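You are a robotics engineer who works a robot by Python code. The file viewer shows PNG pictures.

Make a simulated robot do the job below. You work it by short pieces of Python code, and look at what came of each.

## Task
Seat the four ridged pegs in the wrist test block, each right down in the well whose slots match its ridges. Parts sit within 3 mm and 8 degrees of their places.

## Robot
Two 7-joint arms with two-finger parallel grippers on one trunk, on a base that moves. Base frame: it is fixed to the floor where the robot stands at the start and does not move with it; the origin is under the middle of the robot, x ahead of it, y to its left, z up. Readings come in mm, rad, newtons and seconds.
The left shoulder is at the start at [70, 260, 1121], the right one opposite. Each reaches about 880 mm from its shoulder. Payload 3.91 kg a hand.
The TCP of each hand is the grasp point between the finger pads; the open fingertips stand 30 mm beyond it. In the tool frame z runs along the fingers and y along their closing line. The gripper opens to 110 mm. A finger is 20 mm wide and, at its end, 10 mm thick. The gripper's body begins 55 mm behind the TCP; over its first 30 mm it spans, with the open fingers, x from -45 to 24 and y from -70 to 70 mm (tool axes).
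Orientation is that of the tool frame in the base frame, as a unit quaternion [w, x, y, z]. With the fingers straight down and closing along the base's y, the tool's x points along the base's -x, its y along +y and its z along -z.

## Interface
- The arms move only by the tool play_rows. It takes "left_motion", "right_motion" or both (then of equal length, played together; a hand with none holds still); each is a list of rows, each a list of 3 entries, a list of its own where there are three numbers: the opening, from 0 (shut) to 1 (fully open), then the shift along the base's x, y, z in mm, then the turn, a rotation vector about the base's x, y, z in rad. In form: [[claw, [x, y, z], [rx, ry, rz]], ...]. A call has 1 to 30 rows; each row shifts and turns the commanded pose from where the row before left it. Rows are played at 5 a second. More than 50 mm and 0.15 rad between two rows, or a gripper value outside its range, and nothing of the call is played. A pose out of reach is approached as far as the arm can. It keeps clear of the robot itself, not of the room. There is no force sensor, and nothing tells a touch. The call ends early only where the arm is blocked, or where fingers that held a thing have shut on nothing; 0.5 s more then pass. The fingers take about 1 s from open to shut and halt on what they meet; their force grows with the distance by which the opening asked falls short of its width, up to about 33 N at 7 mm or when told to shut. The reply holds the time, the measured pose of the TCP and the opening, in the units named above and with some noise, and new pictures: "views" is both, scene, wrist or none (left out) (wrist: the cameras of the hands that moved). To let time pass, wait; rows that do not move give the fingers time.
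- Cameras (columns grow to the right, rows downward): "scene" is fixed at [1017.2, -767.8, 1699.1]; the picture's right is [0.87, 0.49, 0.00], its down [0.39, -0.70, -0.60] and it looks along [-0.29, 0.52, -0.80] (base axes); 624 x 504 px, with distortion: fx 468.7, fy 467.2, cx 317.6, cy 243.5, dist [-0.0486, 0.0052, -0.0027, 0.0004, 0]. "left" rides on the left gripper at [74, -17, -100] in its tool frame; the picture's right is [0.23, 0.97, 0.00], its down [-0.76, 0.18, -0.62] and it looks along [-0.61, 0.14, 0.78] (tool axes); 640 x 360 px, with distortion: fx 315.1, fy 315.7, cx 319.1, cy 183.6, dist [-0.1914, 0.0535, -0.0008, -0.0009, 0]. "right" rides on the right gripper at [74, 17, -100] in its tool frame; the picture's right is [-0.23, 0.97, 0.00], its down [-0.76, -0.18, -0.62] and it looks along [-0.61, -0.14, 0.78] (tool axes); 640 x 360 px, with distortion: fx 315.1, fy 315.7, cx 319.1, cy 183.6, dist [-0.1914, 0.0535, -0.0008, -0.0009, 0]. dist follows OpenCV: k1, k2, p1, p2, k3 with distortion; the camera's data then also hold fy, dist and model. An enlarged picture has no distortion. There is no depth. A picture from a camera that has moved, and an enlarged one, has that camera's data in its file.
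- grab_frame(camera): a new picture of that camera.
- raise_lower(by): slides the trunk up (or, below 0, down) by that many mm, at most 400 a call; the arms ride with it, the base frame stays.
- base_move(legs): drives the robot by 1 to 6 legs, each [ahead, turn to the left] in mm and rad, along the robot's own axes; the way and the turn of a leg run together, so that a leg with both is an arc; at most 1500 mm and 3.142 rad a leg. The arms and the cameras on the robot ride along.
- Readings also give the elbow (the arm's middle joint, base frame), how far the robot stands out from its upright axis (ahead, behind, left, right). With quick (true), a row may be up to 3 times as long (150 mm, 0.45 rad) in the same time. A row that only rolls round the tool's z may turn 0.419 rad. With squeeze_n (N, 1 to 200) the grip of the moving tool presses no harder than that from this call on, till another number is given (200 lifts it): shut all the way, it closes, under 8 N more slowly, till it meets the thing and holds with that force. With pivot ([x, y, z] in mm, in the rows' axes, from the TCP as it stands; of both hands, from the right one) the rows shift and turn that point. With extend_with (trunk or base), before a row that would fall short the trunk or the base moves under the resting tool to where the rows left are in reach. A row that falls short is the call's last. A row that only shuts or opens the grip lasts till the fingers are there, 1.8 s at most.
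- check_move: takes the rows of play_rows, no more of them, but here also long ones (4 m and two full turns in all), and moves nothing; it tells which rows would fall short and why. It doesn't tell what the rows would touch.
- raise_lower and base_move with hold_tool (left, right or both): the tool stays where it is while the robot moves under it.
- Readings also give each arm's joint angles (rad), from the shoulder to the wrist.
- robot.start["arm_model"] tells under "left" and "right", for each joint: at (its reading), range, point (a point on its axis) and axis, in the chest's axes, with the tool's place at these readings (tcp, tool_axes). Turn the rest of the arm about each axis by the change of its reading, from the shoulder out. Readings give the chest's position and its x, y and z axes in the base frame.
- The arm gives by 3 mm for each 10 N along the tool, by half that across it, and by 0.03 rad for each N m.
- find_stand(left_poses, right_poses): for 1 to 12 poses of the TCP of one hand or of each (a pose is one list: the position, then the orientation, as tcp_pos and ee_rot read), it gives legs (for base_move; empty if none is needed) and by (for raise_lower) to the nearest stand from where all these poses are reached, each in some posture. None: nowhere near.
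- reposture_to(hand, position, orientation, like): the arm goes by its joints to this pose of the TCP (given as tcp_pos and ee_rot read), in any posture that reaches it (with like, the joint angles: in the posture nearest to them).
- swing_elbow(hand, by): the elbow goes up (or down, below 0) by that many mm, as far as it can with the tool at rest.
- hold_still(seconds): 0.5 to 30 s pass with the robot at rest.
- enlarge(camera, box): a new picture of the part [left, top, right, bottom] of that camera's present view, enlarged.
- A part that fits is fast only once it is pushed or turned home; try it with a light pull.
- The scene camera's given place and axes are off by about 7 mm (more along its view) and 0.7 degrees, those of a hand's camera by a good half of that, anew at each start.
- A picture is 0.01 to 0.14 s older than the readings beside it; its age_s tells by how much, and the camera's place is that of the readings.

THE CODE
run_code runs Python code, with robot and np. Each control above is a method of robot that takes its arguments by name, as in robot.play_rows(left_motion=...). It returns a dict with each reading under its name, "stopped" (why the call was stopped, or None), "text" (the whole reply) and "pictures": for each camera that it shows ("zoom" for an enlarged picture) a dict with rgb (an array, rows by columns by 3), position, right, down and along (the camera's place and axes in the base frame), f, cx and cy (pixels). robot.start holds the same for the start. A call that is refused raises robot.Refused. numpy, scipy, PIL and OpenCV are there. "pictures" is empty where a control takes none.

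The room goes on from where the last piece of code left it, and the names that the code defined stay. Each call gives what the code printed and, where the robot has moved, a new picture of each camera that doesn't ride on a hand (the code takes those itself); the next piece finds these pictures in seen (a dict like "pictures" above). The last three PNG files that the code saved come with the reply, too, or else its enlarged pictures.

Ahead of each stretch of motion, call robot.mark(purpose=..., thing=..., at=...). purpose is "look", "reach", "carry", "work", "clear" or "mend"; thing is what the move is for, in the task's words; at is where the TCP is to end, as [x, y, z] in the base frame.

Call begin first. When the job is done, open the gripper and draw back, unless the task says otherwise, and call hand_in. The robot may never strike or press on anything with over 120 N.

Request:
begin()

```text
The code runs in /workdir/runs/start0.
t: 0.0
left_tcp_pos: [623.5, 117.2, 1131.2]
left_ee_rot: [-0.001, 0.0, 1.0, 0.0]
left_grip_width: 110.1
left_joint angles: [2.244, -0.178, -2.51, 0.771, -1.456, 1.189, 2.239]
left_elbow: [374.9, 176.0, 1332.0]
right_tcp_pos: [545.6, -322.1, 1145.8]
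right_ee_rot: [0.001, 0.0, 1.0, 0.0]
right_grip_width: 109.9
right_joint angles: [2.468, 0.433, -2.328, 1.41, -1.461, 0.82, 2.278]
right_elbow: [306.9, -397.7, 1386.0]
trunk travel left (down, up): [-631.0, 309.0]
robot x, y, heading: [-1.4, -2.3, 0.001]
stands out: [676.0, 284.0, 326.0, 482.0]
chest position: [0.6, -0.3, 1121.8]
chest axes: [[1.0, 0.0, -0.0002], [0.0, 1.0, 0.0001], [0.0002, -0.0001, 1.0]]
at 0 s; pictures: scene
```

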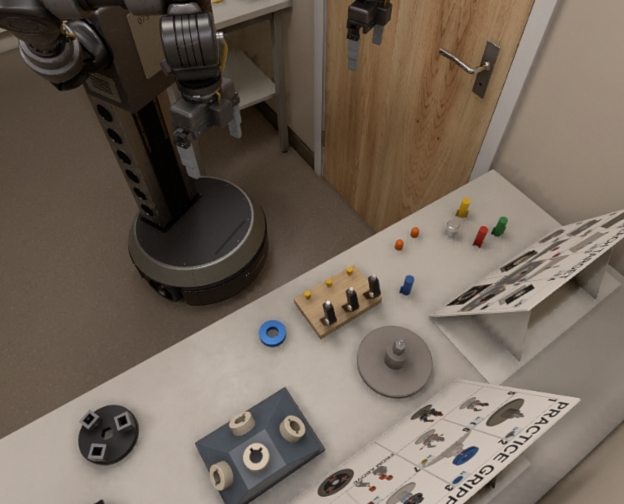

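```python
from PIL import Image
import cv2
def save(p,name):
    Image.fromarray(p['rgb']).save(name)
print(robot.start.keys())
print(robot.start['arm_model'])
z=robot.enlarge(camera='scene',box=[180,370,340,504])
print(z['text'])
save(z['pictures']['zoom'],'a.png')
for c in ['left','right']:
    r=robot.grab_frame(camera=c)
    save(r['pictures'][c],c+'.png')
    print({k:v for k,v in r['pictures'][c].items() if k!='rgb'})
```

```text
dict_keys(['stopped', 'text', 't', 'left_tcp_pos', 'left_ee_rot', 'left_grip_width', 'left_joint angles', 'left_elbow', 'right_tcp_pos', 'right_ee_rot', 'right_grip_width', 'right_joint angles', 'right_elbow', 'trunk travel left (down, up)', 'robot x, y, heading', 'stands out', 'chest position', 'chest axes', 'pictures', 'arm_model'])
{'left': {'at': [2.24519, -0.17855, -2.51048, 0.77074, -1.45473, 1.18787, 2.23996], 'range': [[-1.15192, 2.96706], [-0.40143, 2.56563], [-2.56563, 2.56563], [0.03491, 2.51327], [-1.46608, 1.46608], [-2.00713, 2.00713], [-3.00197, 3.00197]], 'point': [[69.8, 187.9, 0.1], [69.8, 260.3, 0.1], [157.0, 240.1, 69.8], [373.7, 175.1, 211.1], [577.2, 60.7, 229.6], [621.7, 117.2, 200.6], [621.7, 117.2, 145.6]], 'axis': [[0.0, -1.0, 0.0001], [-0.6246, 0.0001, 0.781], [-0.7685, 0.1775, -0.6147], [0.4805, 0.7945, -0.3713], [-0.2324, -0.2929, -0.9275], [-0.7843, 0.6203, 0.0007], [0.0007, -0.0002, 1.0]], 'slides': [False, False, False, False, False, False, False], 'tcp': [621.6, 117.2, 10.6], 'tool_axes': [[-1.0, -0.0001, 0.0007], [-0.0001, 1.0, 0.0002], [-0.0007, 0.0002, -1.0]]}, 'right': {'at': [2.46755, 0.43232, -2.32827, 1.41075, -1.45997, 0.81978, 2.27853], 'range': [[-1.15192, 2.96706], [-0.40143, 2.56563], [-2.56563, 2.56563], [0.03491, 2.51327], [-1.46608, 1.46608], [-2.00713, 2.00713], [-3.00197, 3.00197]], 'point':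 [[69.8, -187.6, 0.1], [69.8, -260.0, 0.1], [134.1, -307.6, 80.7], [306.7, -398.0, 262.7], [508.0, -278.5, 267.9], [544.8, -321.5, 214.9], [544.8, -321.5, 159.9]], 'axis': [[0.0, -1.0, 0.0001], [0.7814, -0.0001, -0.624], [0.5666, -0.4188, 0.7096], [-0.3881, 0.624, 0.6782], [0.4436, -0.5186, 0.731], [0.76, 0.6499, 0.0], [0.0, -0.0001, -1.0]], 'slides': [False, False, False, False, False, False, False], 'tcp': [544.8, -321.6, 24.9], 'tool_axes': [[-1.0, 0.0002, 0.0], [0.0002, 1.0, -0.0001], [0.0, -0.0001, -1.0]]}}
3.59 times; it has an f, cx and cy of its own
{'position': array([ 548.3,   99.8, 1231.9]), 'right': array([-0.2275,  0.9738,  0.0032]), 'down': array([0.7626, 0.1761, 0.6225]), 'along': array([ 0.6056,  0.144 , -0.7826]), 'f': 315.1, 'cx': 319.1, 'cy': 183.6, 'fy': 315.7, 'dist': array([-0.1914,  0.0535, -0.0008, -0.0009,  0.    ]), 'model': 'radial', 'age_s': 0.026}
{'position': array([ 472. , -304. , 1245.8]), 'right': array([0.226 , 0.9741, 0.0019]), 'down': array([ 0.761 , -0.1777,  0.624 ]), 'along': array([ 0.6081, -0.1396, -0.7815]), 'f': 315.1, 'cx': 319.1, 'cy': 183.6, 'fy': 315.7, 'dist': array([-0.1914,  0.0535, -0.0008, -0.0009,  0.    ]), 'model': 'radial', 'age_s': 0.039}
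at 0 s; pictures: a.png, left.png, right.png
```

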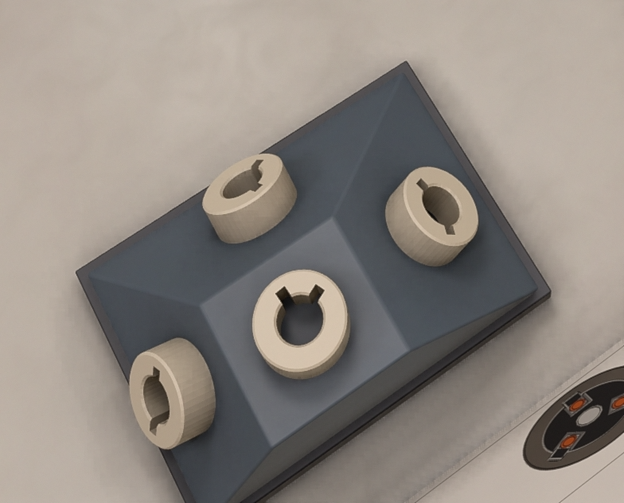

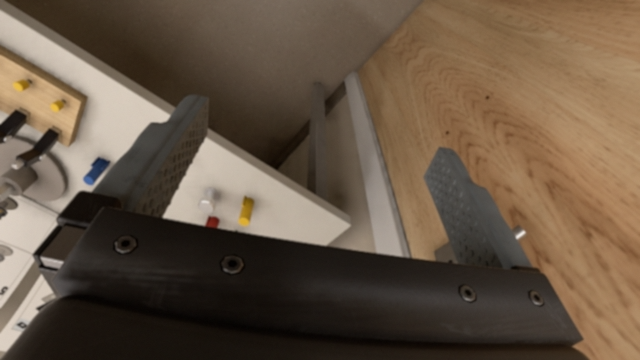

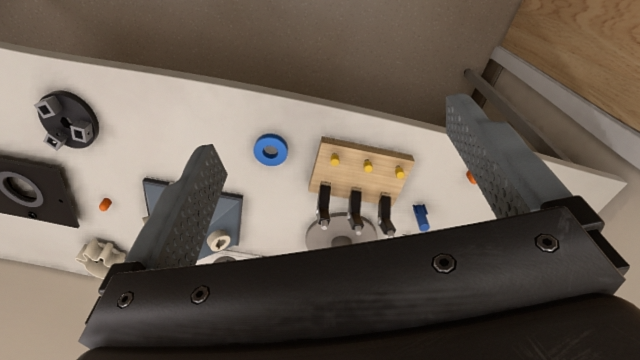

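```python
Z={}
def zoom(cam,box,name):
    z=robot.enlarge(camera=cam,box=box)
    p=z['pictures']['zoom']; Z[name]=p; save(p,name+'.png'); return p
p=zoom('scene',[430,185,530,265],'pegs')
print({k:v for k,v in p.items() if k!='rgb'}, p['rgb'].shape)
p=zoom('scene',[370,215,470,305],'pegs2')
p=zoom('scene',[290,370,600,504],'poster')
```

```text
{'position': array([1017.2, -767.8, 1699.1]), 'right': array([0.8721, 0.4893, 0.    ]), 'down': array([ 0.393 , -0.7004, -0.5958]), 'along': array([-0.2915,  0.5196, -0.8031]), 'f': 2872.2, 'cx': -690.3, 'cy': 364.4, 'age_s': 0.048} (503, 624, 3)
at 0 s; pictures: pegs.png, pegs2.png, poster.png
```

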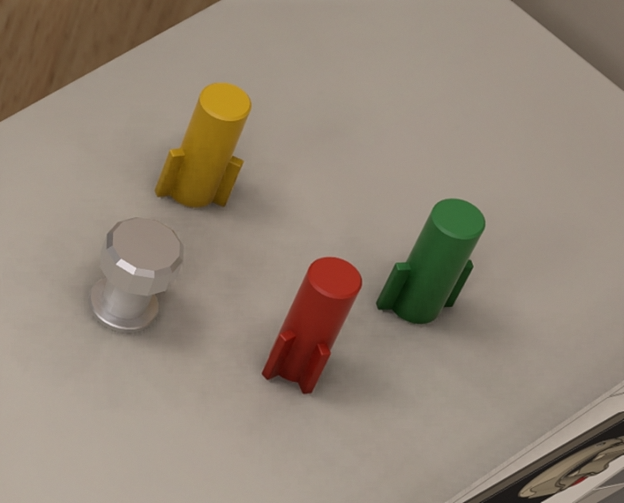

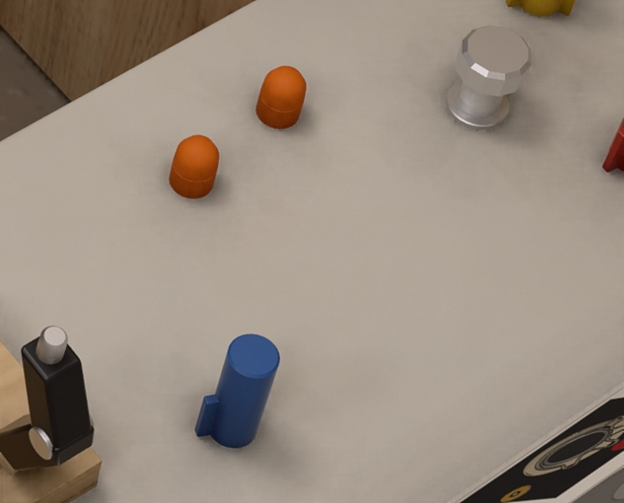

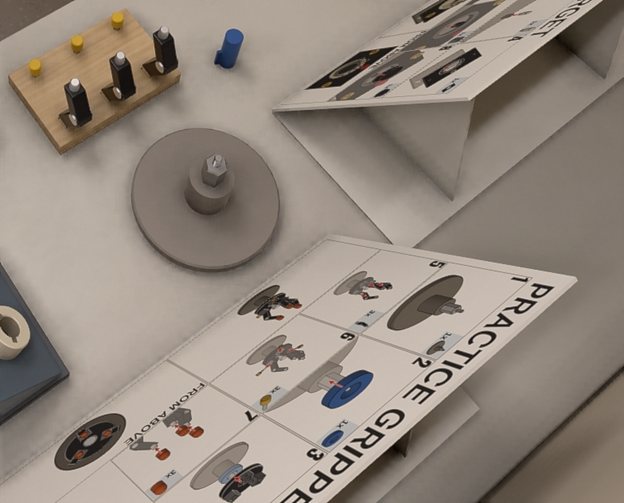

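```python
p=zoom('scene',[225,395,315,467],'w1')
p=zoom('scene',[195,430,285,502],'w2')
p=zoom('right',[130,165,290,280],'rw')
print({k:v for k,v in p.items() if k!='rgb'}, p['rgb'].shape)
```

```text
{'position': array([ 472. , -304. , 1245.8]), 'right': array([0.226 , 0.9741, 0.0019]), 'down': array([ 0.761 , -0.1777,  0.624 ]), 'along': array([ 0.6081, -0.1396, -0.7815]), 'f': 899.8, 'cx': 657.2, 'cy': 56.5, 'age_s': 0.039} (358, 640, 3)
at 0 s; pictures: w1.png, w2.png, rw.png
```

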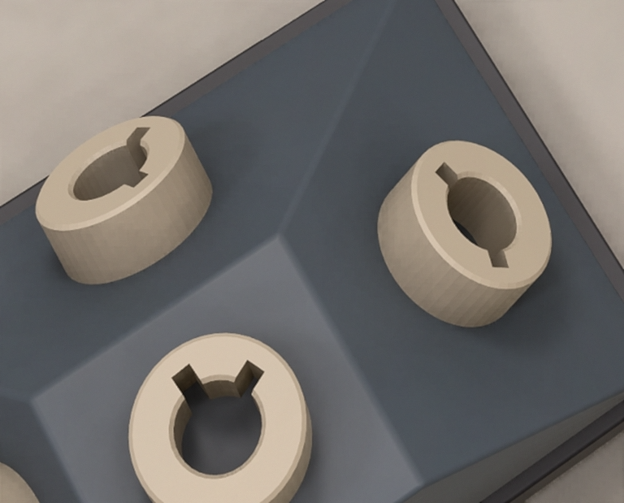

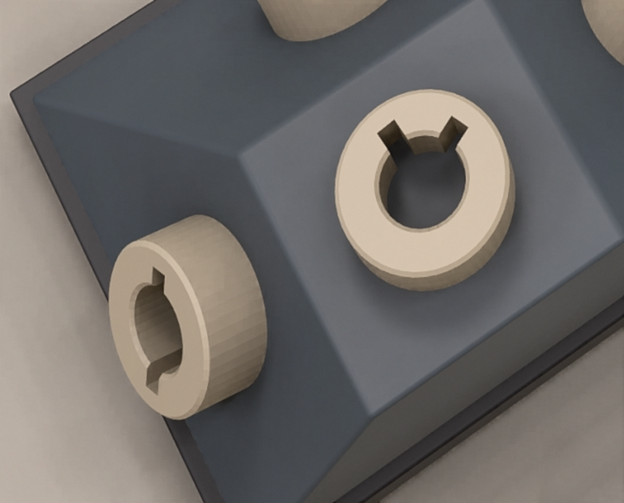

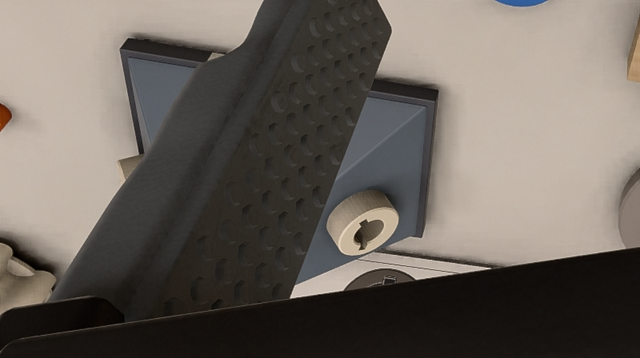

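```python
p=zoom('right',[240,110,440,235],'r2')
p=zoom('scene',[250,255,420,365],'s2')
p=zoom('left',[60,130,280,254],'l2')
```

```text
at 0 s; pictures: r2.png, s2.png, l2.png
```

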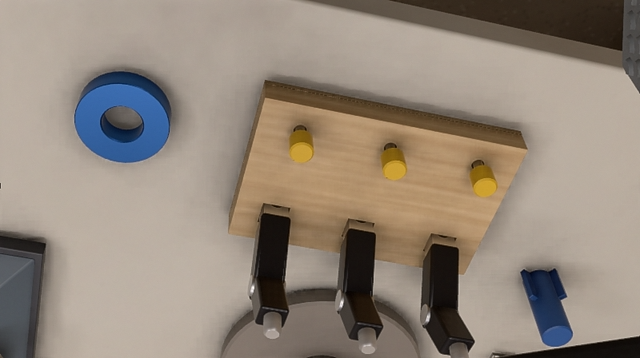

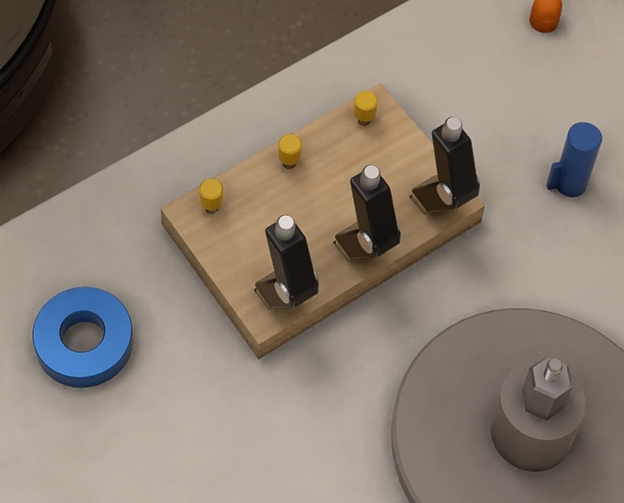

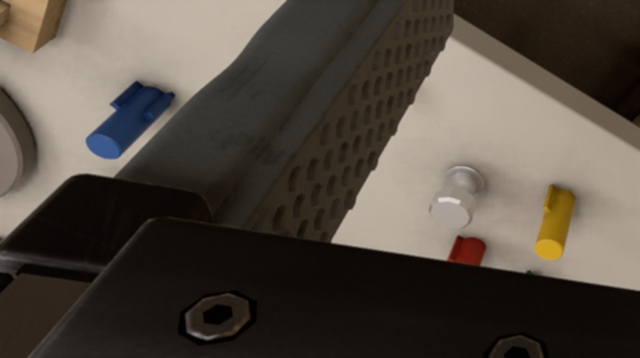

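```python
from scipy.spatial.transform import Rotation as Rot
from scipy.optimize import least_squares
np.set_printoptions(precision=3,suppress=True,linewidth=150)
def camR(p):
    M=np.array([p['right'],p['down'],p['along']],float).T
    u,s,vt=np.linalg.svd(M); return u@vt
def ray(p,uv):
    u,v=uv
    if 'dist' in p:
        K=np.array([[p['f'],0,p['cx']],[0,p['fy'],p['cy']],[0,0,1]])
        x,y=cv2.undistortPoints(np.array([[[u,v]]],float),K,np.array(p['dist']))[0,0]
    else:
        x=(u-p['cx'])/p['f']; y=(v-p['cy'])/p['f']
    d=camR(p)@np.array([x,y,1]); return np.array(p['position'],float),d/np.linalg.norm(d)
def proj(p,X):
    X=np.atleast_2d(X); c=(X-p['position'])@camR(p)
    x=c[:,0]/c[:,2]; y=c[:,1]/c[:,2]
    if 'dist' in p:
        k1,k2,p1,p2,k3=p['dist']; r2=x*x+y*y; g=1+k1*r2+k2*r2*r2+k3*r2**3
        xd=x*g+2*p1*x*y+p2*(r2+2*x*x); yd=y*g+p1*(r2+2*y*y)+2*p2*x*y
        return np.c_[p['f']*xd+p['cx'],p['fy']*yd+p['cy']]
    return np.c_[p['f']*x+p['cx'],p['f']*y+p['cy']]
def tri(obs):
    A=np.zeros((3,3));b=np.zeros(3);rs=[]
    for p,uv in obs:
        o,d=ray(p,uv); P=np.eye(3)-np.outer(d,d); A+=P;b+=P@o; rs.append((o,P))
    X=np.linalg.solve(A,b); return X,[round(float(np.linalg.norm(P@(X-o))),1) for o,P in rs]
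def onz(p,uv,z):
    o,d=ray(p,uv); return o+d*(z-o[2])/d[2]
r2,s2,l2=Z['r2'],Z['s2'],Z['l2']
for n,a,b in [('ring',(123,123),(82,331)),('y1',(302,152),(211,188)),('y2',(395,169),(290,144)),('y3',(485,186),(366,100)),('c1',(264,95),(161,209)),('c2',(527,149),(381,84)),('pin1',(272,332),(286,223)),('pin2',(368,347),(371,173)),('bluetop',(558,335),(584,136))]:
    print(n,tri([(r2,a),(s2,b)]))
print('blue',tri([(r2,(558,335)),(s2,(584,136)),(l2,(103,146))]),tri([(s2,(584,136)),(l2,(103,146))]),tri([(r2,(558,335)),(l2,(103,146))]))
print('yellow',tri([(Z['pegs'],(225,102)),(l2,(549,249))]))
print('knob',tri([(Z['pegs'],(143,246)),(l2,(449,215))]))
print('well +y',tri([(Z['w1'],(482,213)),(Z['rw'],(369,231))]))
```

```text
ring (array([ 725.625, -441.691,  815.247]), [1.2, 1.2])
y1 (array([ 750.983, -340.383,  843.123]), [2.0, 2.0])
y2 (array([ 776.132, -290.873,  841.124]), [2.1, 2.1])
y3 (array([ 801.022, -241.073,  840.275]), [2.3, 2.3])
c1 (array([ 724.59 , -355.533,  819.016]), [2.6, 2.6])
c2 (array([ 797.859, -211.216,  816.523]), [2.2, 2.2])
pin1 (array([ 817.502, -373.818,  912.335]), [1.6, 1.6])
pin2 (array([ 842.544, -324.247,  911.361]), [1.4, 1.4])
bluetop (array([ 926.645, -205.484,  850.107]), [0.7, 0.7])
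blue (array([ 924.109, -208.47 ,  853.563]), [2.2, 3.3, 3.5]) (array([ 924.939, -209.942,  854.395]), [3.1, 3.1]) (array([ 917.844, -207.967,  857.733]), [0.3, 0.3])
yellow (array([958.806,  64.725, 851.238]), [4.3, 4.3])
knob (array([954.519,  -7.273, 837.4  ]), [3.5, 3.5])
well +y (array([ 872.361, -589.665,  858.013]), [0.7, 0.7])
at 0 s; pictures: none, as the robot has not moved
```

```python
S=robot.start['pictures']['scene']
zt=800
for n,uv in [('edgeL',(0,440)),('corner',(493,171)),('far',(624,275)),('poster1 a',(431,317)),('poster2 a',(458,381)),('poster2 b',(288,504)),('far edge',(624,300)),('faredge2',(500,504))]:
    print(n,onz(S,uv,zt))
a=robot.enlarge(camera='scene',box=[180,370,340,504])['pictures']['zoom'];Z['a']=a
for uv in [(76,272),(405,61),(551,292)]:
    print(onz(a,uv,zt+8))
for n,uv in [('yellow',(225,102)),('red',(334,277)),('green',(458,219))]:
    print(n,onz(Z['pegs'],uv,852))
# top-down mosaic
xs=np.arange(1400,300,-1.5); ys=np.arange(350,-1150,-1.5)
X,Y=np.meshgrid(xs,ys,indexing='ij')
def topdown(p,z=800):
    P=np.c_[X.ravel(),Y.ravel(),np.full(X.size,z)]
    uv=proj(p,P).astype(np.float32)
    return cv2.remap(p['rgb'],uv[:,0].reshape(X.shape),uv[:,1].reshape(X.shape),cv2.INTER_LINEAR)
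Image.fromarray(topdown(S)).save('td.png')
p=zoom('scene',[420,200,624,365],'post1')
p=zoom('scene',[0,0,330,310],'rob')
```

```text
edgeL [ 398.814 -877.569  800.   ]
corner [986.562 261.372 800.   ]
far [1355.625   80.414  800.   ]
poster1 a [ 999.827 -239.149  800.   ]
poster2 a [1099.083 -346.851  800.   ]
poster2 b [ 919.472 -697.316  800.   ]
far edge [1365.575    9.832  800.   ]
faredge2 [1238.546 -521.751  800.   ]
[ 720.808 -696.353  808.   ]
[ 807.927 -525.081  808.   ]
[ 932.142 -588.492  808.   ]
yellow [961.189  68.937 852.   ]
red [1025.334    4.23   852.   ]
green [1058.026   54.899  852.   ]
at 0 s; pictures: td.png, post1.png, rob.png
```

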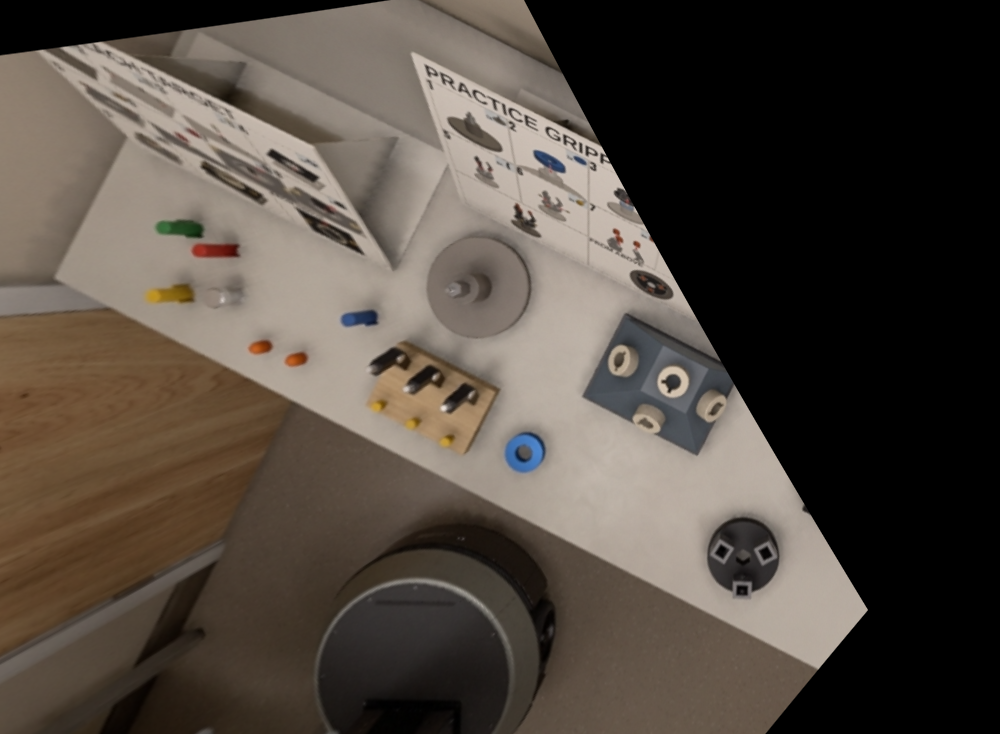

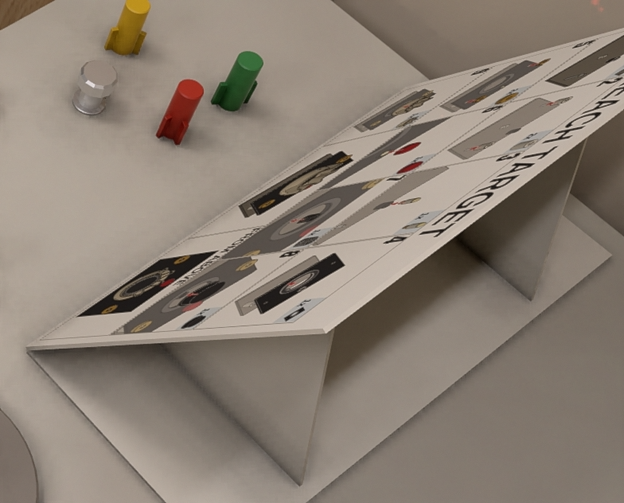

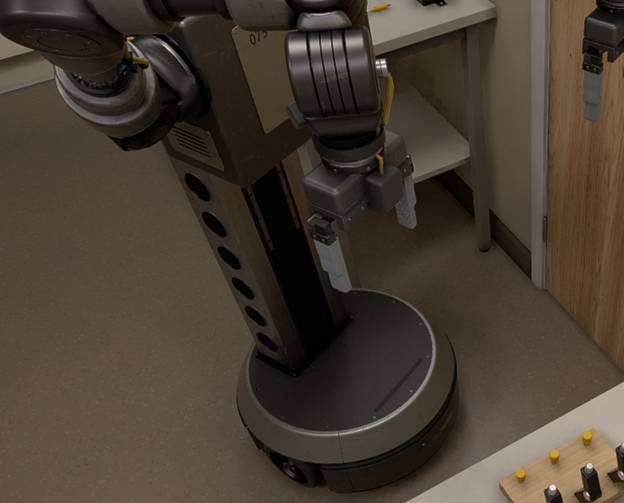

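```python
def zc(cam,c,w,name):
    asp=504/624 if cam=='scene' else 360/640
    W,H=(624,504) if cam=='scene' else (640,360)
    h=w*asp
    l=min(max(c[0]-w/2,0),W-w); t=min(max(c[1]-h/2,0),H-h)
    return zoom(cam,[float(l),float(t),float(l+w),float(t+h)],name)
for n,c in [('wT',(256,457)),('wF',(242,423)),('wL',(292,429)),('wR',(221,476))]:
    p=zc('scene',c,44,n); print(n,p['f'],p['cx'],p['cy'],p['rgb'].shape)
def mosaic(ims,name,cols=2):
    h=max(i.shape[0] for i in ims); w=max(i.shape[1] for i in ims)
    rows=(len(ims)+cols-1)//cols
    M=np.zeros((h*rows,w*cols,3),np.uint8)
    for k,i in enumerate(ims):
        r,c=divmod(k,cols); M[r*h:r*h+i.shape[0],c*w:c*w+i.shape[1]]=i
    Image.fromarray(M).save(name+'.png')
for n,c in [('pY',(463,208)),('pR',(481,237)),('pG',(500,227)),('pB',(407,285))]:
    p=zc('scene',c,36,n); print(n,p['f'],p['cx'],p['cy'],p['rgb'].shape)
import os
for f in os.listdir('.'):
    if f.endswith('.png'): os.remove(f)
mosaic([Z[n]['rgb'] for n in ['wT','wF','wL','wR']],'wells')
mosaic([Z[n]['rgb'] for n in ['pY','pR','pG','pB']],'pegsz')
U=np.array([.889,-.459,0]);V=np.array([.459,.889,0])
for uv in [(322,205),(370,236),(290,150)]:
    P=onz(S,uv,0);print(P,P@U,P@V)
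```

```text
wT 6289.0 1151.3 -2667.3 (503, 624, 3)
wF 6363.0 1350.5 -2224.1 (503, 624, 3)
wL 6393.1 665.7 -2316.6 (503, 624, 3)
wR 6216.8 1617.4 -2902.6 (503, 624, 3)
pY 6846.3 -1821.2 772.3 (503, 624, 3)
pR 6846.3 -2088.6 344.4 (503, 624, 3)
pG 6846.3 -2371.3 491.5 (503, 624, 3)
pB 6846.3 -997.2 -359.9 (503, 624, 3)
[305.809 543.404   0.   ] 22.44139105067172 623.4522012906973
[588.39  485.927   0.   ] 300.0386307283509 702.0600166014743
[-30.416 800.023   0.   ] -394.25011475357735 697.2598367369906
at 0 s; pictures: wells.png, pegsz.png
```

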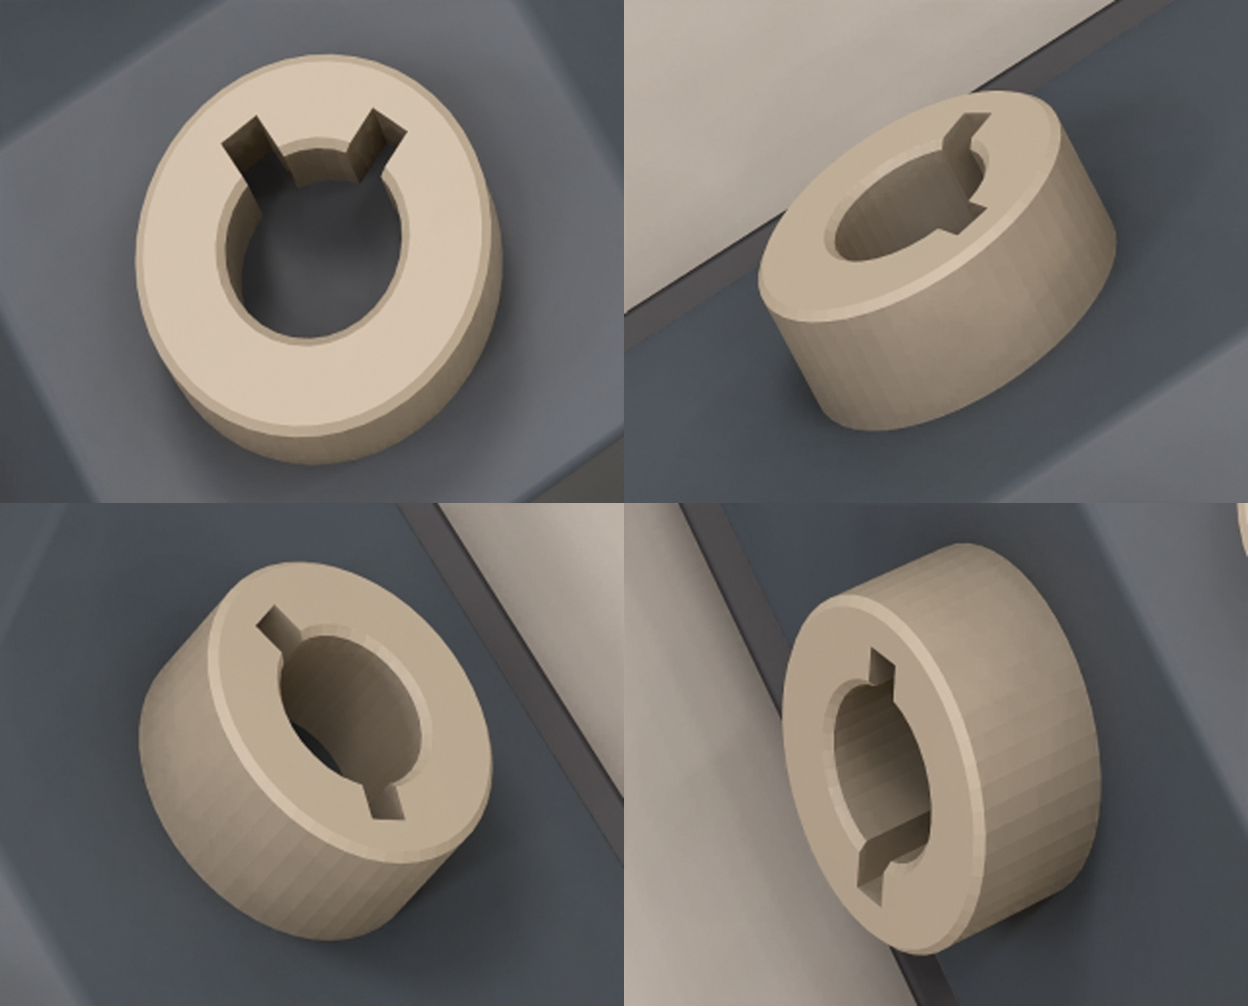

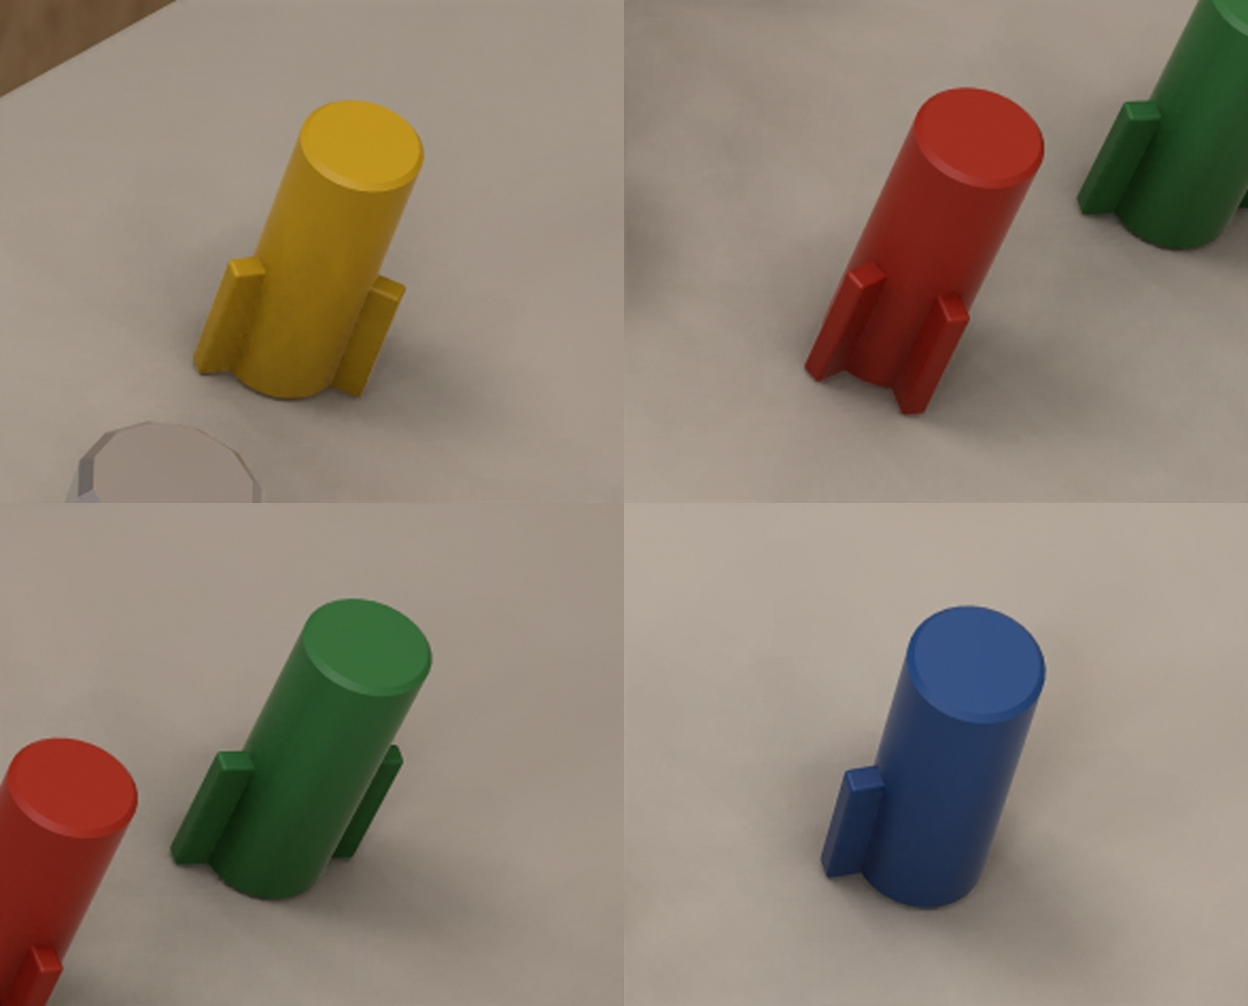

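```python
from scipy.ndimage import map_coordinates, gaussian_filter
def frame_from_axis(n,ref):
    n=n/np.linalg.norm(n); x=ref-n*(ref@n); x/=np.linalg.norm(x); return np.c_[x,np.cross(n,x),n]
def circ(r,z,n=72):
    a=np.linspace(0,2*np.pi,n,endpoint=False)+.01
    return np.c_[r*np.cos(a),r*np.sin(a),np.full(n,z)],np.c_[-np.sin(a),np.cos(a),np.zeros(n)]
def seg(a,b,n=6):
    a=np.array(a,float);b=np.array(b,float);t=np.linspace(.2,.8,n)[:,None]; d=(b-a)/np.linalg.norm(b-a)
    return a+(b-a)*t,np.tile(d,(n,1))
def Rz(a): return Rot.from_rotvec([0,0,a]).as_matrix()
def sil(r,c):
    d=np.hypot(c[0],c[1]); a=np.arctan2(c[1],c[0]); b=np.arccos(min(r/d,.999)); return [a+b,a-b]
# local frames: x bisects the two slots / ridges
def well_edges(g,sep,c):
    E=[circ(g['Ro']-g['co'],0),circ(g['Ro'],-g['co']),circ(g['Ro'],-g['H']),circ(g['ri']+g['ci'],0),circ(g['ri'],-g['ci'])]
    for a in sil(g['Ro'],c):
        x,y=g['Ro']*np.cos(a),g['Ro']*np.sin(a); E.append(seg([x,y,-g['co']],[x,y,-g['H']],10))
    for a in (-sep/2,sep/2):
        R=Rz(a);w=g['w']/2
        for s in [seg([g['ri']+g['ci'],w,0],[g['rs'],w,0]),seg([g['ri']+g['ci'],-w,0],[g['rs'],-w,0]),seg([g['rs'],-w,0],[g['rs'],w,0])]:
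            E.append((s[0]@R.T,s[1]@R.T))
    return np.vstack([e[0] for e in E]),np.vstack([e[1] for e in E])
def well_in(g,sep,P,m=.08):
    r=np.hypot(P[...,0],P[...,1]);z=P[...,2]
    ins=(z<-m)&(r<g['Ro']-m)&(r>g['ri']+m)&(r+z<g['Ro']-g['co']-m)&(r-z>g['ri']+g['ci']+m)
    for a in (-sep/2,sep/2):
        Q=P@Rz(a); ins&=~((Q[...,0]>0)&(Q[...,0]<g['rs']+m)&(abs(Q[...,1])<g['w']/2+m))
    return ins|(z<-g['H']-.5)
def visible(fin,P,c,L=70):
    d=c-P; d/=np.linalg.norm(d,axis=1)[:,None]
    t=np.arange(.2,L,.25)
    return ~fin(P[:,None,:]+d[:,None,:]*t[None,:,None]).any(1)
def well_vis(g,sep,P,c):
    return visible(lambda Q:well_in(g,sep,Q),P,c)&well_in(g,sep,P,m=-.05)
def prep(p,s=1.0):
    if 'g' not in p: p['g']=[gaussian_filter(np.sqrt(p['rgb'][...,k].astype(float))*16,s) for k in range(3)]
    return p['g']
def search(p,uv,nrm,rng,thr=1.0):
    t=np.arange(-rng-.5,rng+.51,.25)
    Q=uv[:,None,:]+nrm[:,None,:]*t[None,:,None]
    I=np.stack([map_coordinates(c,[Q[...,1],Q[...,0]],order=1,mode='nearest') for c in prep(p)],-1)
    G=np.linalg.norm(I[:,4:]-I[:,:-4],axis=-1); tt=t[2:-2]
    pk=np.zeros_like(G,bool); pk[:,1:-1]=(G[:,1:-1]>=G[:,2:])&(G[:,1:-1]>G[:,:-2])
    sc=np.where(pk,G*np.exp(-.5*(tt/(rng*.7))**2),0); k=sc.argmax(1); i=np.arange(len(k))
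    H,W=p['rgb'].shape[:2]
    ok=(sc[i,k]>0)&(G[i,k]>thr)&(uv[:,0]>3)&(uv[:,0]<W-4)&(uv[:,1]>3)&(uv[:,1]<H-4)
    return uv+nrm*tt[k][:,None],ok,G[i,k]
def projn(p,P,T):
    uv=proj(p,P); d=proj(p,P+T*.1)-uv; d/=np.linalg.norm(d,axis=1)[:,None]+1e-12
    return uv,np.c_[-d[:,1],d[:,0]]
def draw(p,uvs,cols=[(255,0,255),(0,255,255),(255,255,0),(0,255,0)]):
    im=p['rgb'].copy()
    for uv,c in zip(uvs,cols*5):
        for u,v in uv:
            if abs(u)<3000 and abs(v)<3000: cv2.circle(im,(int(round(u*16)),int(round(v*16))),14,c,-1,cv2.LINE_AA,4)
    return im
g=dict(Ro=23.5,co=1,H=22,ri=11.5,ci=1.2,w=5.5,rs=18)
clicks={'wT':[(312,241),(221,143),(257,115),(373,108),(407,131)],'wF':[(281,200),(337,113),(367,113),(363,208),(334,235)],
'wL':[(355,205),(256,122),(275,101),(405,317),(372,317)],'wR':[(252,269),(247,143),(272,164),(258,405),(233,384)]}
Zv=np.array([0,0,1.])
n0={'wT':Zv,'wF':Zv-U,'wL':Zv+.6*V,'wR':Zv-V}
W={}
for n in clicks:
    p=Z[n]; c0=onz(p,clicks[n][0],880 if n=='wT' else 855)
    def pts(x):
        R=Rot.from_rotvec(x[3:6]).as_matrix(); sep=x[6]
        L=[[0,0,0]]+[Rz(a)@[g['rs'],s*g['w']/2,0] for a in (sep/2,-sep/2) for s in (1,-1)]
        return np.array(L)@R.T+x[:3]
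    best=None
    for a in np.arange(0,6.28,.8):
        R0=frame_from_axis(n0[n],U)@Rz(a)
        r=least_squares(lambda x:np.r_[(proj(p,pts(x))-clicks[n]).ravel(),(x[2]-c0[2])*.3,3*(Rot.from_rotvec(x[3:6]).as_matrix()[:,2]-R0[:,2])],np.r_[c0,Rot.from_matrix(R0).as_rotvec(),2])
        if best is None or r.cost<best.cost: best=r
    x=best.x; R=Rot.from_rotvec(x[3:6]).as_matrix(); sep=x[6]%(2*np.pi)
    if sep>np.pi: sep=2*np.pi-sep; R=R@Rz(np.pi)
    W[n]=dict(c=x[:3],R=R,sep=sep); print(n,best.cost,x[:3],R[:,2]@U,R[:,2]@V,R[2,2],np.degrees(sep))
def showwells(name):
    ims=[]
    for n in W:
        w=W[n];p=Z[n];c=(p['position']-w['c'])@w['R'];P,T=well_edges(g,w['sep'],c);v=well_vis(g,w['sep'],P,c)
        ims.append(draw(p,[proj(p,P[v]@w['R'].T+w['c'])]))
    mosaic(ims,name)
showwells('fit')
```

```text
wT 17.600352276774608 [ 844.578 -668.345  875.764] -0.2593087125935281 0.20426017520315706 0.9440052141080104 62.29580347558611
wF 13.41219682382255 [ 779.807 -627.605  851.627] -0.7524576856840535 0.0239182898560731 0.6586369837654295 112.9158020355995
wL 55.96229051576809 [ 870.504 -587.283  845.93 ] -0.23149537333920872 0.5494166909140527 0.8030610157756033 148.11791000965104
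wR 19.024907049016107 [ 800.709 -726.147  851.101] 0.09400311490253772 -0.8505864927759756 0.5180724821882465 176.28517647862003
at 0 s; pictures: fit.png
```

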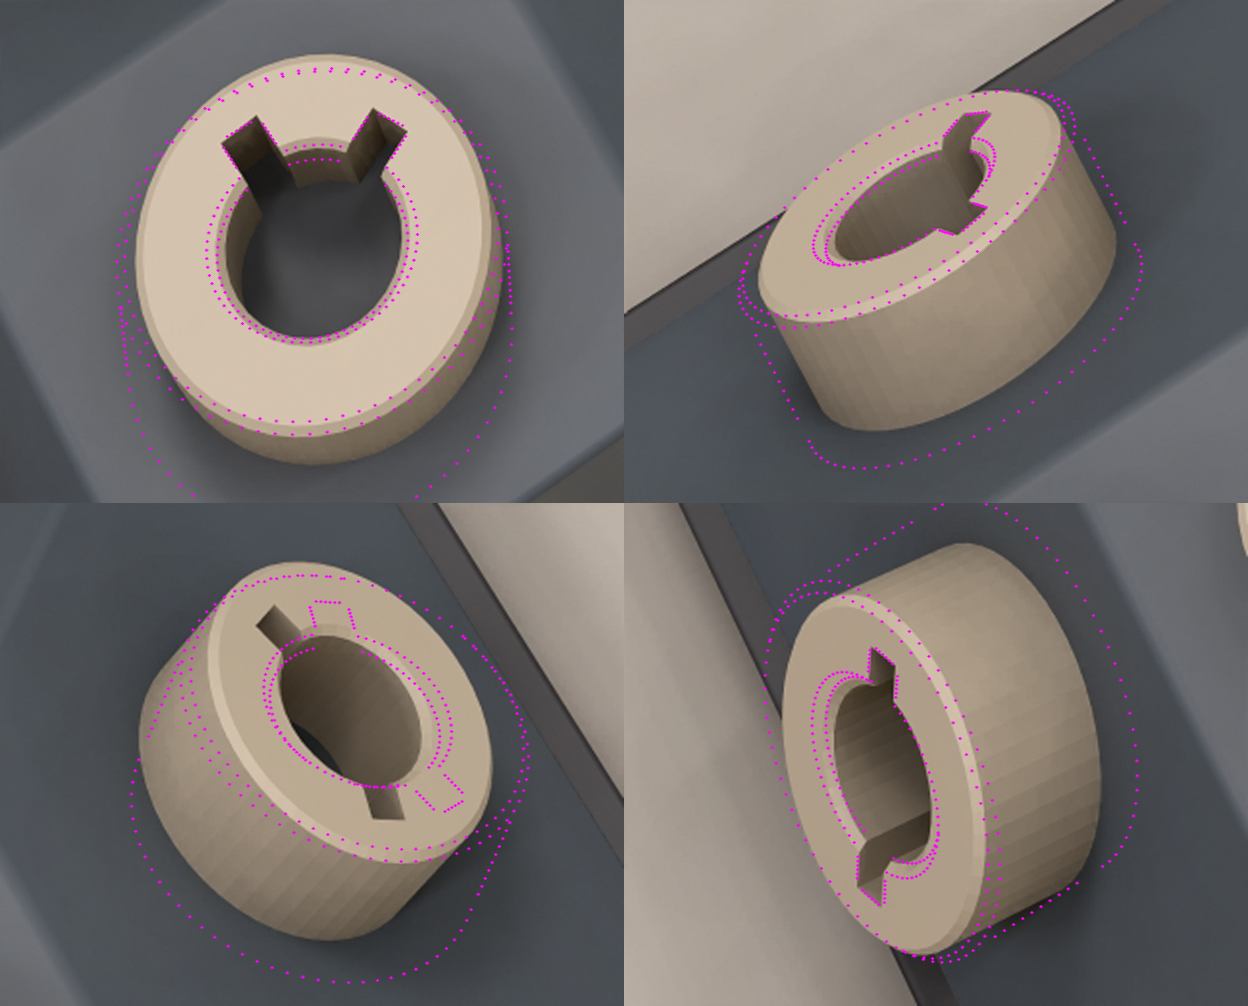

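```python
cc={'wT':dict(o=[(136,260),(325,54),(490,228),(300,436),(175,378)],b=[(315,464),(503,270)],i=[(226,250),(320,148),(402,235),(308,338)]),
'wF':dict(o=[(134,283),(190,322),(437,130),(375,91),(300,288)],b=[(240,431),(492,240),(380,375)],i=[(211,240),(230,261),(361,175)]),
'wL':dict(o=[(208,160),(293,59),(492,262),(412,360),(280,295)],b=[(139,232),(330,437),(200,370)],i=[(280,180),(325,132),(421,235)]),
'wR':dict(o=[(159,215),(222,92),(362,330),(297,452)],b=[(340,40),(477,280)],i=[(210,240),(307,320)])}
names=list(W)
def slotpts(g,sep): return np.array([Rz(a)@[g['rs'],s*g['w']/2,0] for a in (sep/2,-sep/2) for s in (1,-1)])
gk=['Ro','H','ri','w','rs']
W['wL']['R']=W['wL']['R']@Rz(np.pi)
def unpack(x,gk):
    gg=dict(g); gg.update(zip(gk,x[28:])); return gg,{n:dict(c=x[7*i:7*i+3],R=Rot.from_rotvec(x[7*i+3:7*i+6]).as_matrix(),sep=x[7*i+6]) for i,n in enumerate(names)}
def pack(gk): return np.r_[np.concatenate([np.r_[W[n]['c'],Rot.from_matrix(W[n]['R']).as_rotvec(),W[n]['sep']] for n in names]),[g[k] for k in gk]]
def res(x):
    gg,ww=unpack(x,gk);out=[[ (ww['wL']['c'][2]-858)*5]]
    for n in names:
        w=ww[n];p=Z[n]
        uv=proj(p,slotpts(gg,w['sep'])@w['R'].T+w['c'])
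        for q in clicks[n][1:]:
            d=uv-q; out.append(d[np.argmin((d**2).sum(1))])
        for k,(r,z) in dict(o=(gg['Ro'],-gg['co']),b=(gg['Ro'],-gg['H']),i=(gg['ri'],-gg['ci'])).items():
            P,T=circ(r,z,180); uv,nr=projn(p,P@w['R'].T+w['c'],T@w['R'].T)
            for q in cc[n][k]:
                d=uv-q;j=np.argmin((d**2).sum(1)); out.append([d[j]@nr[j]])
    return np.concatenate(out)
r=least_squares(res,pack(gk),x_scale='jac');g,W=unpack(r.x,gk);print(r.cost,g)
gk=['Ro','H','ri','w','rs','co','ci']
for rng in [4,3,2.5,2,2]:
    M={}
    for n in names:
        w=W[n];p=Z[n];c=(p['position']-w['c'])@w['R'];P,T=well_edges(g,w['sep'],c);v=well_vis(g,w['sep'],P,c)
        uv,nr=projn(p,P@w['R'].T+w['c'],T@w['R'].T);q,ok,G=search(p,uv,nr,rng);M[n]=(v&ok,q,nr,c)
    def res2(x):
        gg,ww=unpack(x,gk);out=[[ (ww['wL']['c'][2]-858)*5]]
        for n in names:
            w=ww[n];m,q,nr,c=M[n];P,T=well_edges(gg,w['sep'],c)
            out.append(((proj(Z[n],P@w['R'].T+w['c'])-q)*nr).sum(1)[m])
        return np.concatenate(out)
    r=least_squares(res2,pack(gk),x_scale='jac',loss='soft_l1',f_scale=.5);g,W=unpack(r.x,gk);print(np.std(r.fun),len(r.fun))
print(g)
def pw(W):
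  for n in W:
    w=W[n];a=w['R'][:,2];print(n,w['c'],'uv',round(w['c']@U,1),round(w['c']@V,1),'axis',a,'tilt',np.degrees(np.arccos(a[2])).round(2),'az',np.degrees(np.arctan2(a[1],a[0])).round(2),'sep',np.degrees(w['sep']).round(2),'x',w['R'][:,0])
pw(W);showwells('fit')
```

```text
39.51118690408856 {'Ro': np.float64(21.2841462566962), 'co': 1, 'H': np.float64(17.73833740681776), 'ri': np.float64(10.560539880168056), 'ci': 1.2, 'w': np.float64(5.172006467198426), 'rs': np.float64(15.979672389392661)}
0.5288886621735056 1291
0.40189271167556545 1333
0.35963000731487627 1328
0.33576193580962027 1323
0.33184643139533543 1323
{'Ro': np.float64(21.10134366130097), 'co': np.float64(1.0283564970385526), 'H': np.float64(18.079918144033744), 'ri': np.float64(10.44640334099697), 'ci': np.float64(1.0322025405559725), 'w': np.float64(5.059225721976319), 'rs': np.float64(15.800707031661219)}
wT [ 847.981 -670.162  892.196] uv 1061.5 -206.6 axis [ 0.008 -0.004  1.   ] tilt 0.51 az -27.57 sep 70.0 x [-0.543  0.84   0.008]
wF [ 781.837 -628.346  858.589] uv 983.5 -199.7 axis [-0.625  0.32   0.712] tilt 44.59 az 152.88 sep 105.03 x [0.626 0.751 0.212]
wL [ 872.034 -589.555  858.   ] uv 1045.8 -123.9 axis [0.299 0.57  0.766] tilt 40.04 az 62.28 sep 139.73 x [-0.344 -0.684  0.643]
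wR [ 802.003 -726.436  854.895] uv 1046.4 -277.7 axis [-0.37  -0.732  0.573] tilt 55.06 az -116.82 sep 179.97 x [ 0.882 -0.083  0.463]
at 0 s; pictures: fit.png
```

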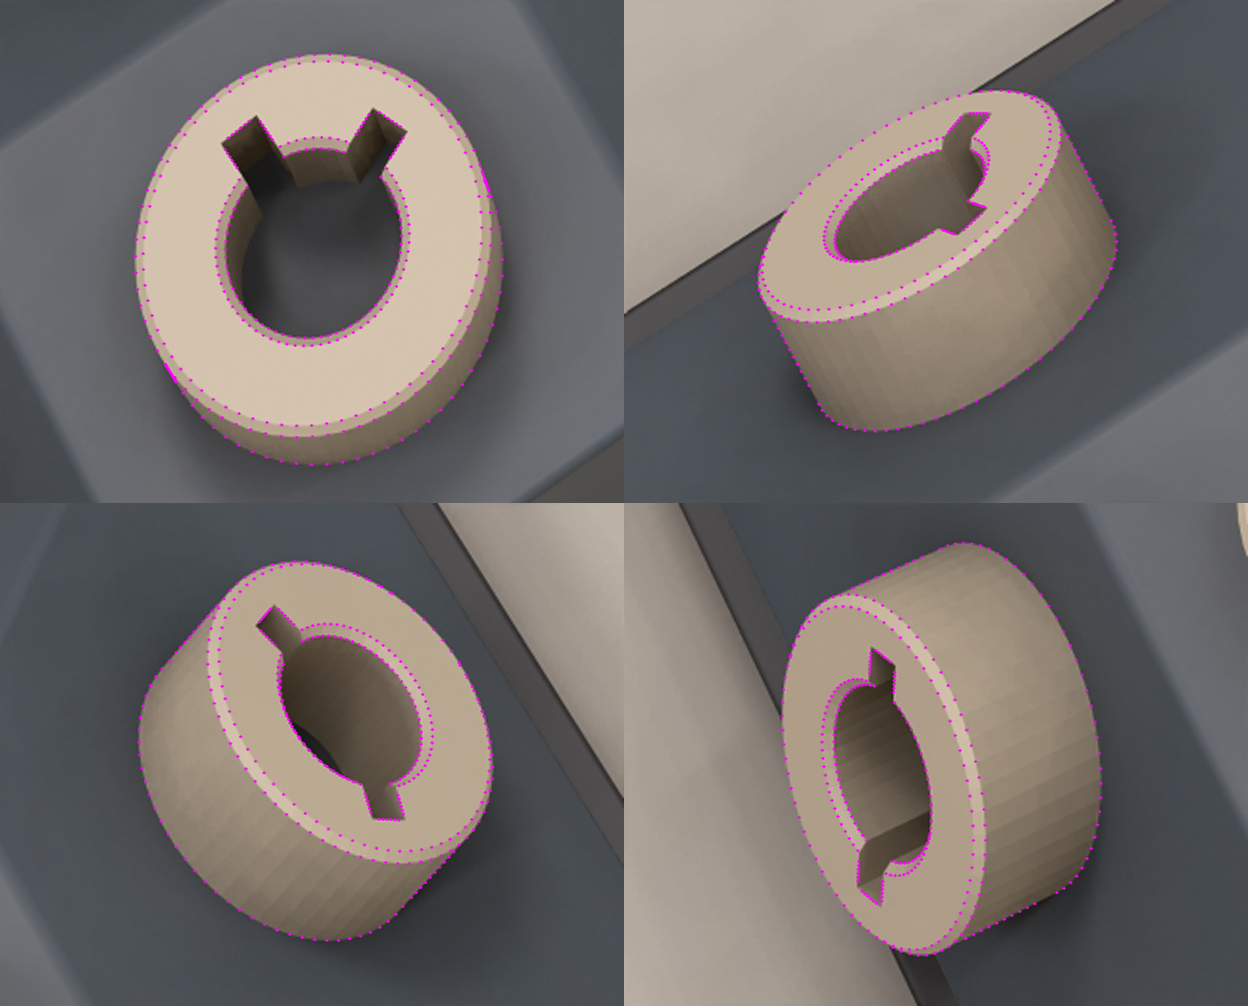

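```python
h=dict(r=10,L=54,c=1,w=4,rr=15,hr=22)
# peg local: origin bottom centre, z up, x bisects ridges
def peg_edges(h,sep,c):
    E=[circ(h['r']-h['c'],h['L'],48),circ(h['r'],h['L']-h['c'],48),circ(h['r'],h.get('cb',1),48)]
    for a in sil(h['r'],c):
        x,y=h['r']*np.cos(a),h['r']*np.sin(a); E.append(seg([x,y,-8],[x,y,h['L']+8],24))
    for a in (-sep/2,sep/2):
        R=Rz(a);w=h['w']/2;r0=h['r'];r1=h['rr'];z0=h.get('z0',0);z1=h['hr']
        L=[]
        for z in (z0,z1): L+=[seg([r0,w,z],[r1,w,z],4),seg([r0,-w,z],[r1,-w,z],4),seg([r1,-w,z],[r1,w,z],4)]
        L+=[seg([r1,s*w,z0],[r1,s*w,z1],10) for s in (1,-1)]
        for s in L: E.append((s[0]@R.T,s[1]@R.T))
    return np.vstack([e[0] for e in E]),np.vstack([e[1] for e in E])
def peg_in(h,sep,P,m=.08):
    r=np.hypot(P[...,0],P[...,1]);z=P[...,2]
    ins=(z>m)&(z<h['L']-m)&(r<h['r']-m)&(r+z<h['r']+h['L']-h['c']-m)&(r-z<h['r']-h.get('cb',1)-m)
    for a in (-sep/2,sep/2):
        Q=P@Rz(a); ins|=((Q[...,0]>0)&(Q[...,0]<h['rr']-m)&(abs(Q[...,1])<h['w']/2-m)&(z>h.get('z0',0)+m)&(z<h['hr']-m))
    return ins
def peg_vis(h,sep,P,c): return visible(lambda Q:peg_in(h,sep,Q),P,c)
up_s=W['wT']['R'][:,2]   # vertical as the scene camera sees it
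pc={'pY':dict(top=(362,143),r=[(231,269),(401,293)]),'pR':dict(top=(355,134),r=[(232,281),(333,321)]),'pG':dict(top=(367,141),r=[(218,259),(398,250)]),'pB':dict(top=(352,158),r=[(224,277)])}
PG={}
for n in pc:
    p=Z[n];t=onz(p,pc[n]['top'],852);b=t-up_s*54
    an=[]
    for q in pc[n]['r']:
        best=min([(abs(np.linalg.norm((onz(p,q,z)-(b+up_s*(z-b[2])))[:2])-15)+.15*abs(z-b[2]-22),z) for z in np.arange(810,830,.1)])
        d=onz(p,q,best[1])-b; an.append(np.degrees(np.arctan2(d[1],d[0]))); print(n,best[1]-b[2],an[-1])
    print(n,t,an)
    PG[n]=dict(c=b,an=an)
```

```text
pY 24.5978799450711 -141.11664637167638
pY 21.99787994507051 7.676639809589428
pY [961.125  69.871 852.   ] [np.float64(-141.11664637167638), np.float64(7.676639809589428)]
pR 25.29787994507126 -119.51054258121243
pR 24.29787994507103 -52.54857245613205
pR [1025.487    4.793  852.   ] [np.float64(-119.51054258121243), np.float64(-52.54857245613205)]
pG 24.5978799450711 -146.31098628166743
pG 24.497879945071077 32.41057373054653
pG [1057.959   55.793  852.   ] [np.float64(-146.31098628166743), np.float64(32.41057373054653)]
pB 25.197879945071236 -138.54687917725096
pB [ 927.39 -205.47  852.  ] [np.float64(-138.54687917725096)]
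at 0 s; pictures: none, as the robot has not moved
```

```python
h=dict(r=10,L=54,c=1,w=4,rr=15,hr=24.5,cb=1,z0=0)
B0=frame_from_axis(up_s,np.array([1.,0,0]))
for n,(y,s) in dict(pY=(-69,140),pR=(-86,70),pG=(-57,180),pB=(-138.5-52.5,105)).items():
    PG[n].update(yaw=np.radians(y),sep=np.radians(s))
pn=list(PG);hk=['r','L','w','rr','hr','c','cb']
def punp(x):
    hh=dict(h);hh.update(zip(hk,x[20:]));return hh,{n:dict(c=x[5*i:5*i+3],yaw=x[5*i+3],sep=x[5*i+4],R=B0@Rz(x[5*i+3])) for i,n in enumerate(pn)}
x=np.r_[np.concatenate([np.r_[PG[n]['c'],PG[n]['yaw'],PG[n]['sep']] for n in pn]),[h[k] for k in hk]]
h,PG=punp(x);zref=PG['pB']['c']@up_s
for rng in [7,6,5,4,3,3,2.5,2.5]:
    M={}
    for n in pn:
        w=PG[n];p=Z[n];c=(p['position']-w['c'])@w['R'];P,T=peg_edges(h,w['sep'],c);v=peg_vis(h,w['sep'],P,c)&(P[:,2]>-.1)&(P[:,2]<h['L']+.1)
        uv,nr=projn(p,P@w['R'].T+w['c'],T@w['R'].T);q,ok,G=search(p,uv,nr,rng);M[n]=(v&ok,q,nr,c)
    def res3(x):
        hh,ww=punp(x);out=[[(ww[n]['c']@up_s-zref)*5 for n in pn],[(ww['pB']['sep']-np.radians(105))*100]]
        for n in pn:
            w=ww[n];m,q,nr,c=M[n];P,T=peg_edges(hh,w['sep'],c)
            out.append(((proj(Z[n],P@w['R'].T+w['c'])-q)*nr).sum(1)[m])
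        return np.concatenate(out)
    r=least_squares(res3,x,x_scale='jac',loss='soft_l1',f_scale=.7);x=r.x;h,PG=punp(x);print(np.std(r.fun),len(r.fun))
print(h)
ims=[]
for n in pn:
    w=PG[n];print(n,w['c'],np.degrees(w['yaw']),np.degrees(w['sep']));m,q,nr,c=M[n];P,T=peg_edges(h,w['sep'],c)
    ims.append(draw(Z[n],[proj(Z[n],P[m]@w['R'].T+w['c'])]))
mosaic(ims,'fit')
zc('right',(421,217),70,'rB');zc('left',(96,171),80,'lB');zc('left',(246,210),70,'lY');zc('right',(219,240),70,'rL')
mosaic([Z[n]['rgb'] for n in ['rB','lB','lY','rL']],'m2')
```

```text
1.466403662095268 857
1.2015271302894193 859
1.0555252426122075 857
0.9090974473202836 855
0.771109295239822 842
0.7723156111760352 843
0.7282995053919298 837
0.7051001935973883 835
{'r': np.float64(10.016565638258939), 'L': np.float64(55.183789978033985), 'c': np.float64(0.9863974466310628), 'w': np.float64(3.573235362663977), 'rr': np.float64(14.917003812835434), 'hr': np.float64(25.608069103145016), 'cb': np.float64(0.678812626902051), 'z0': 0}
pY [960.904  68.553 798.812] -71.8934152636018 141.03836520059753
pR [1025.26     4.241  797.997] -88.07981323655511 69.27236853054119
pG [1057.721   55.06   798.179] -57.8294303335861 181.14708317047476
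pB [ 927.138 -205.866  798.022] -192.9445793033597 104.99981725500089
at 0 s; pictures: lY.png, rL.png, m2.png
```

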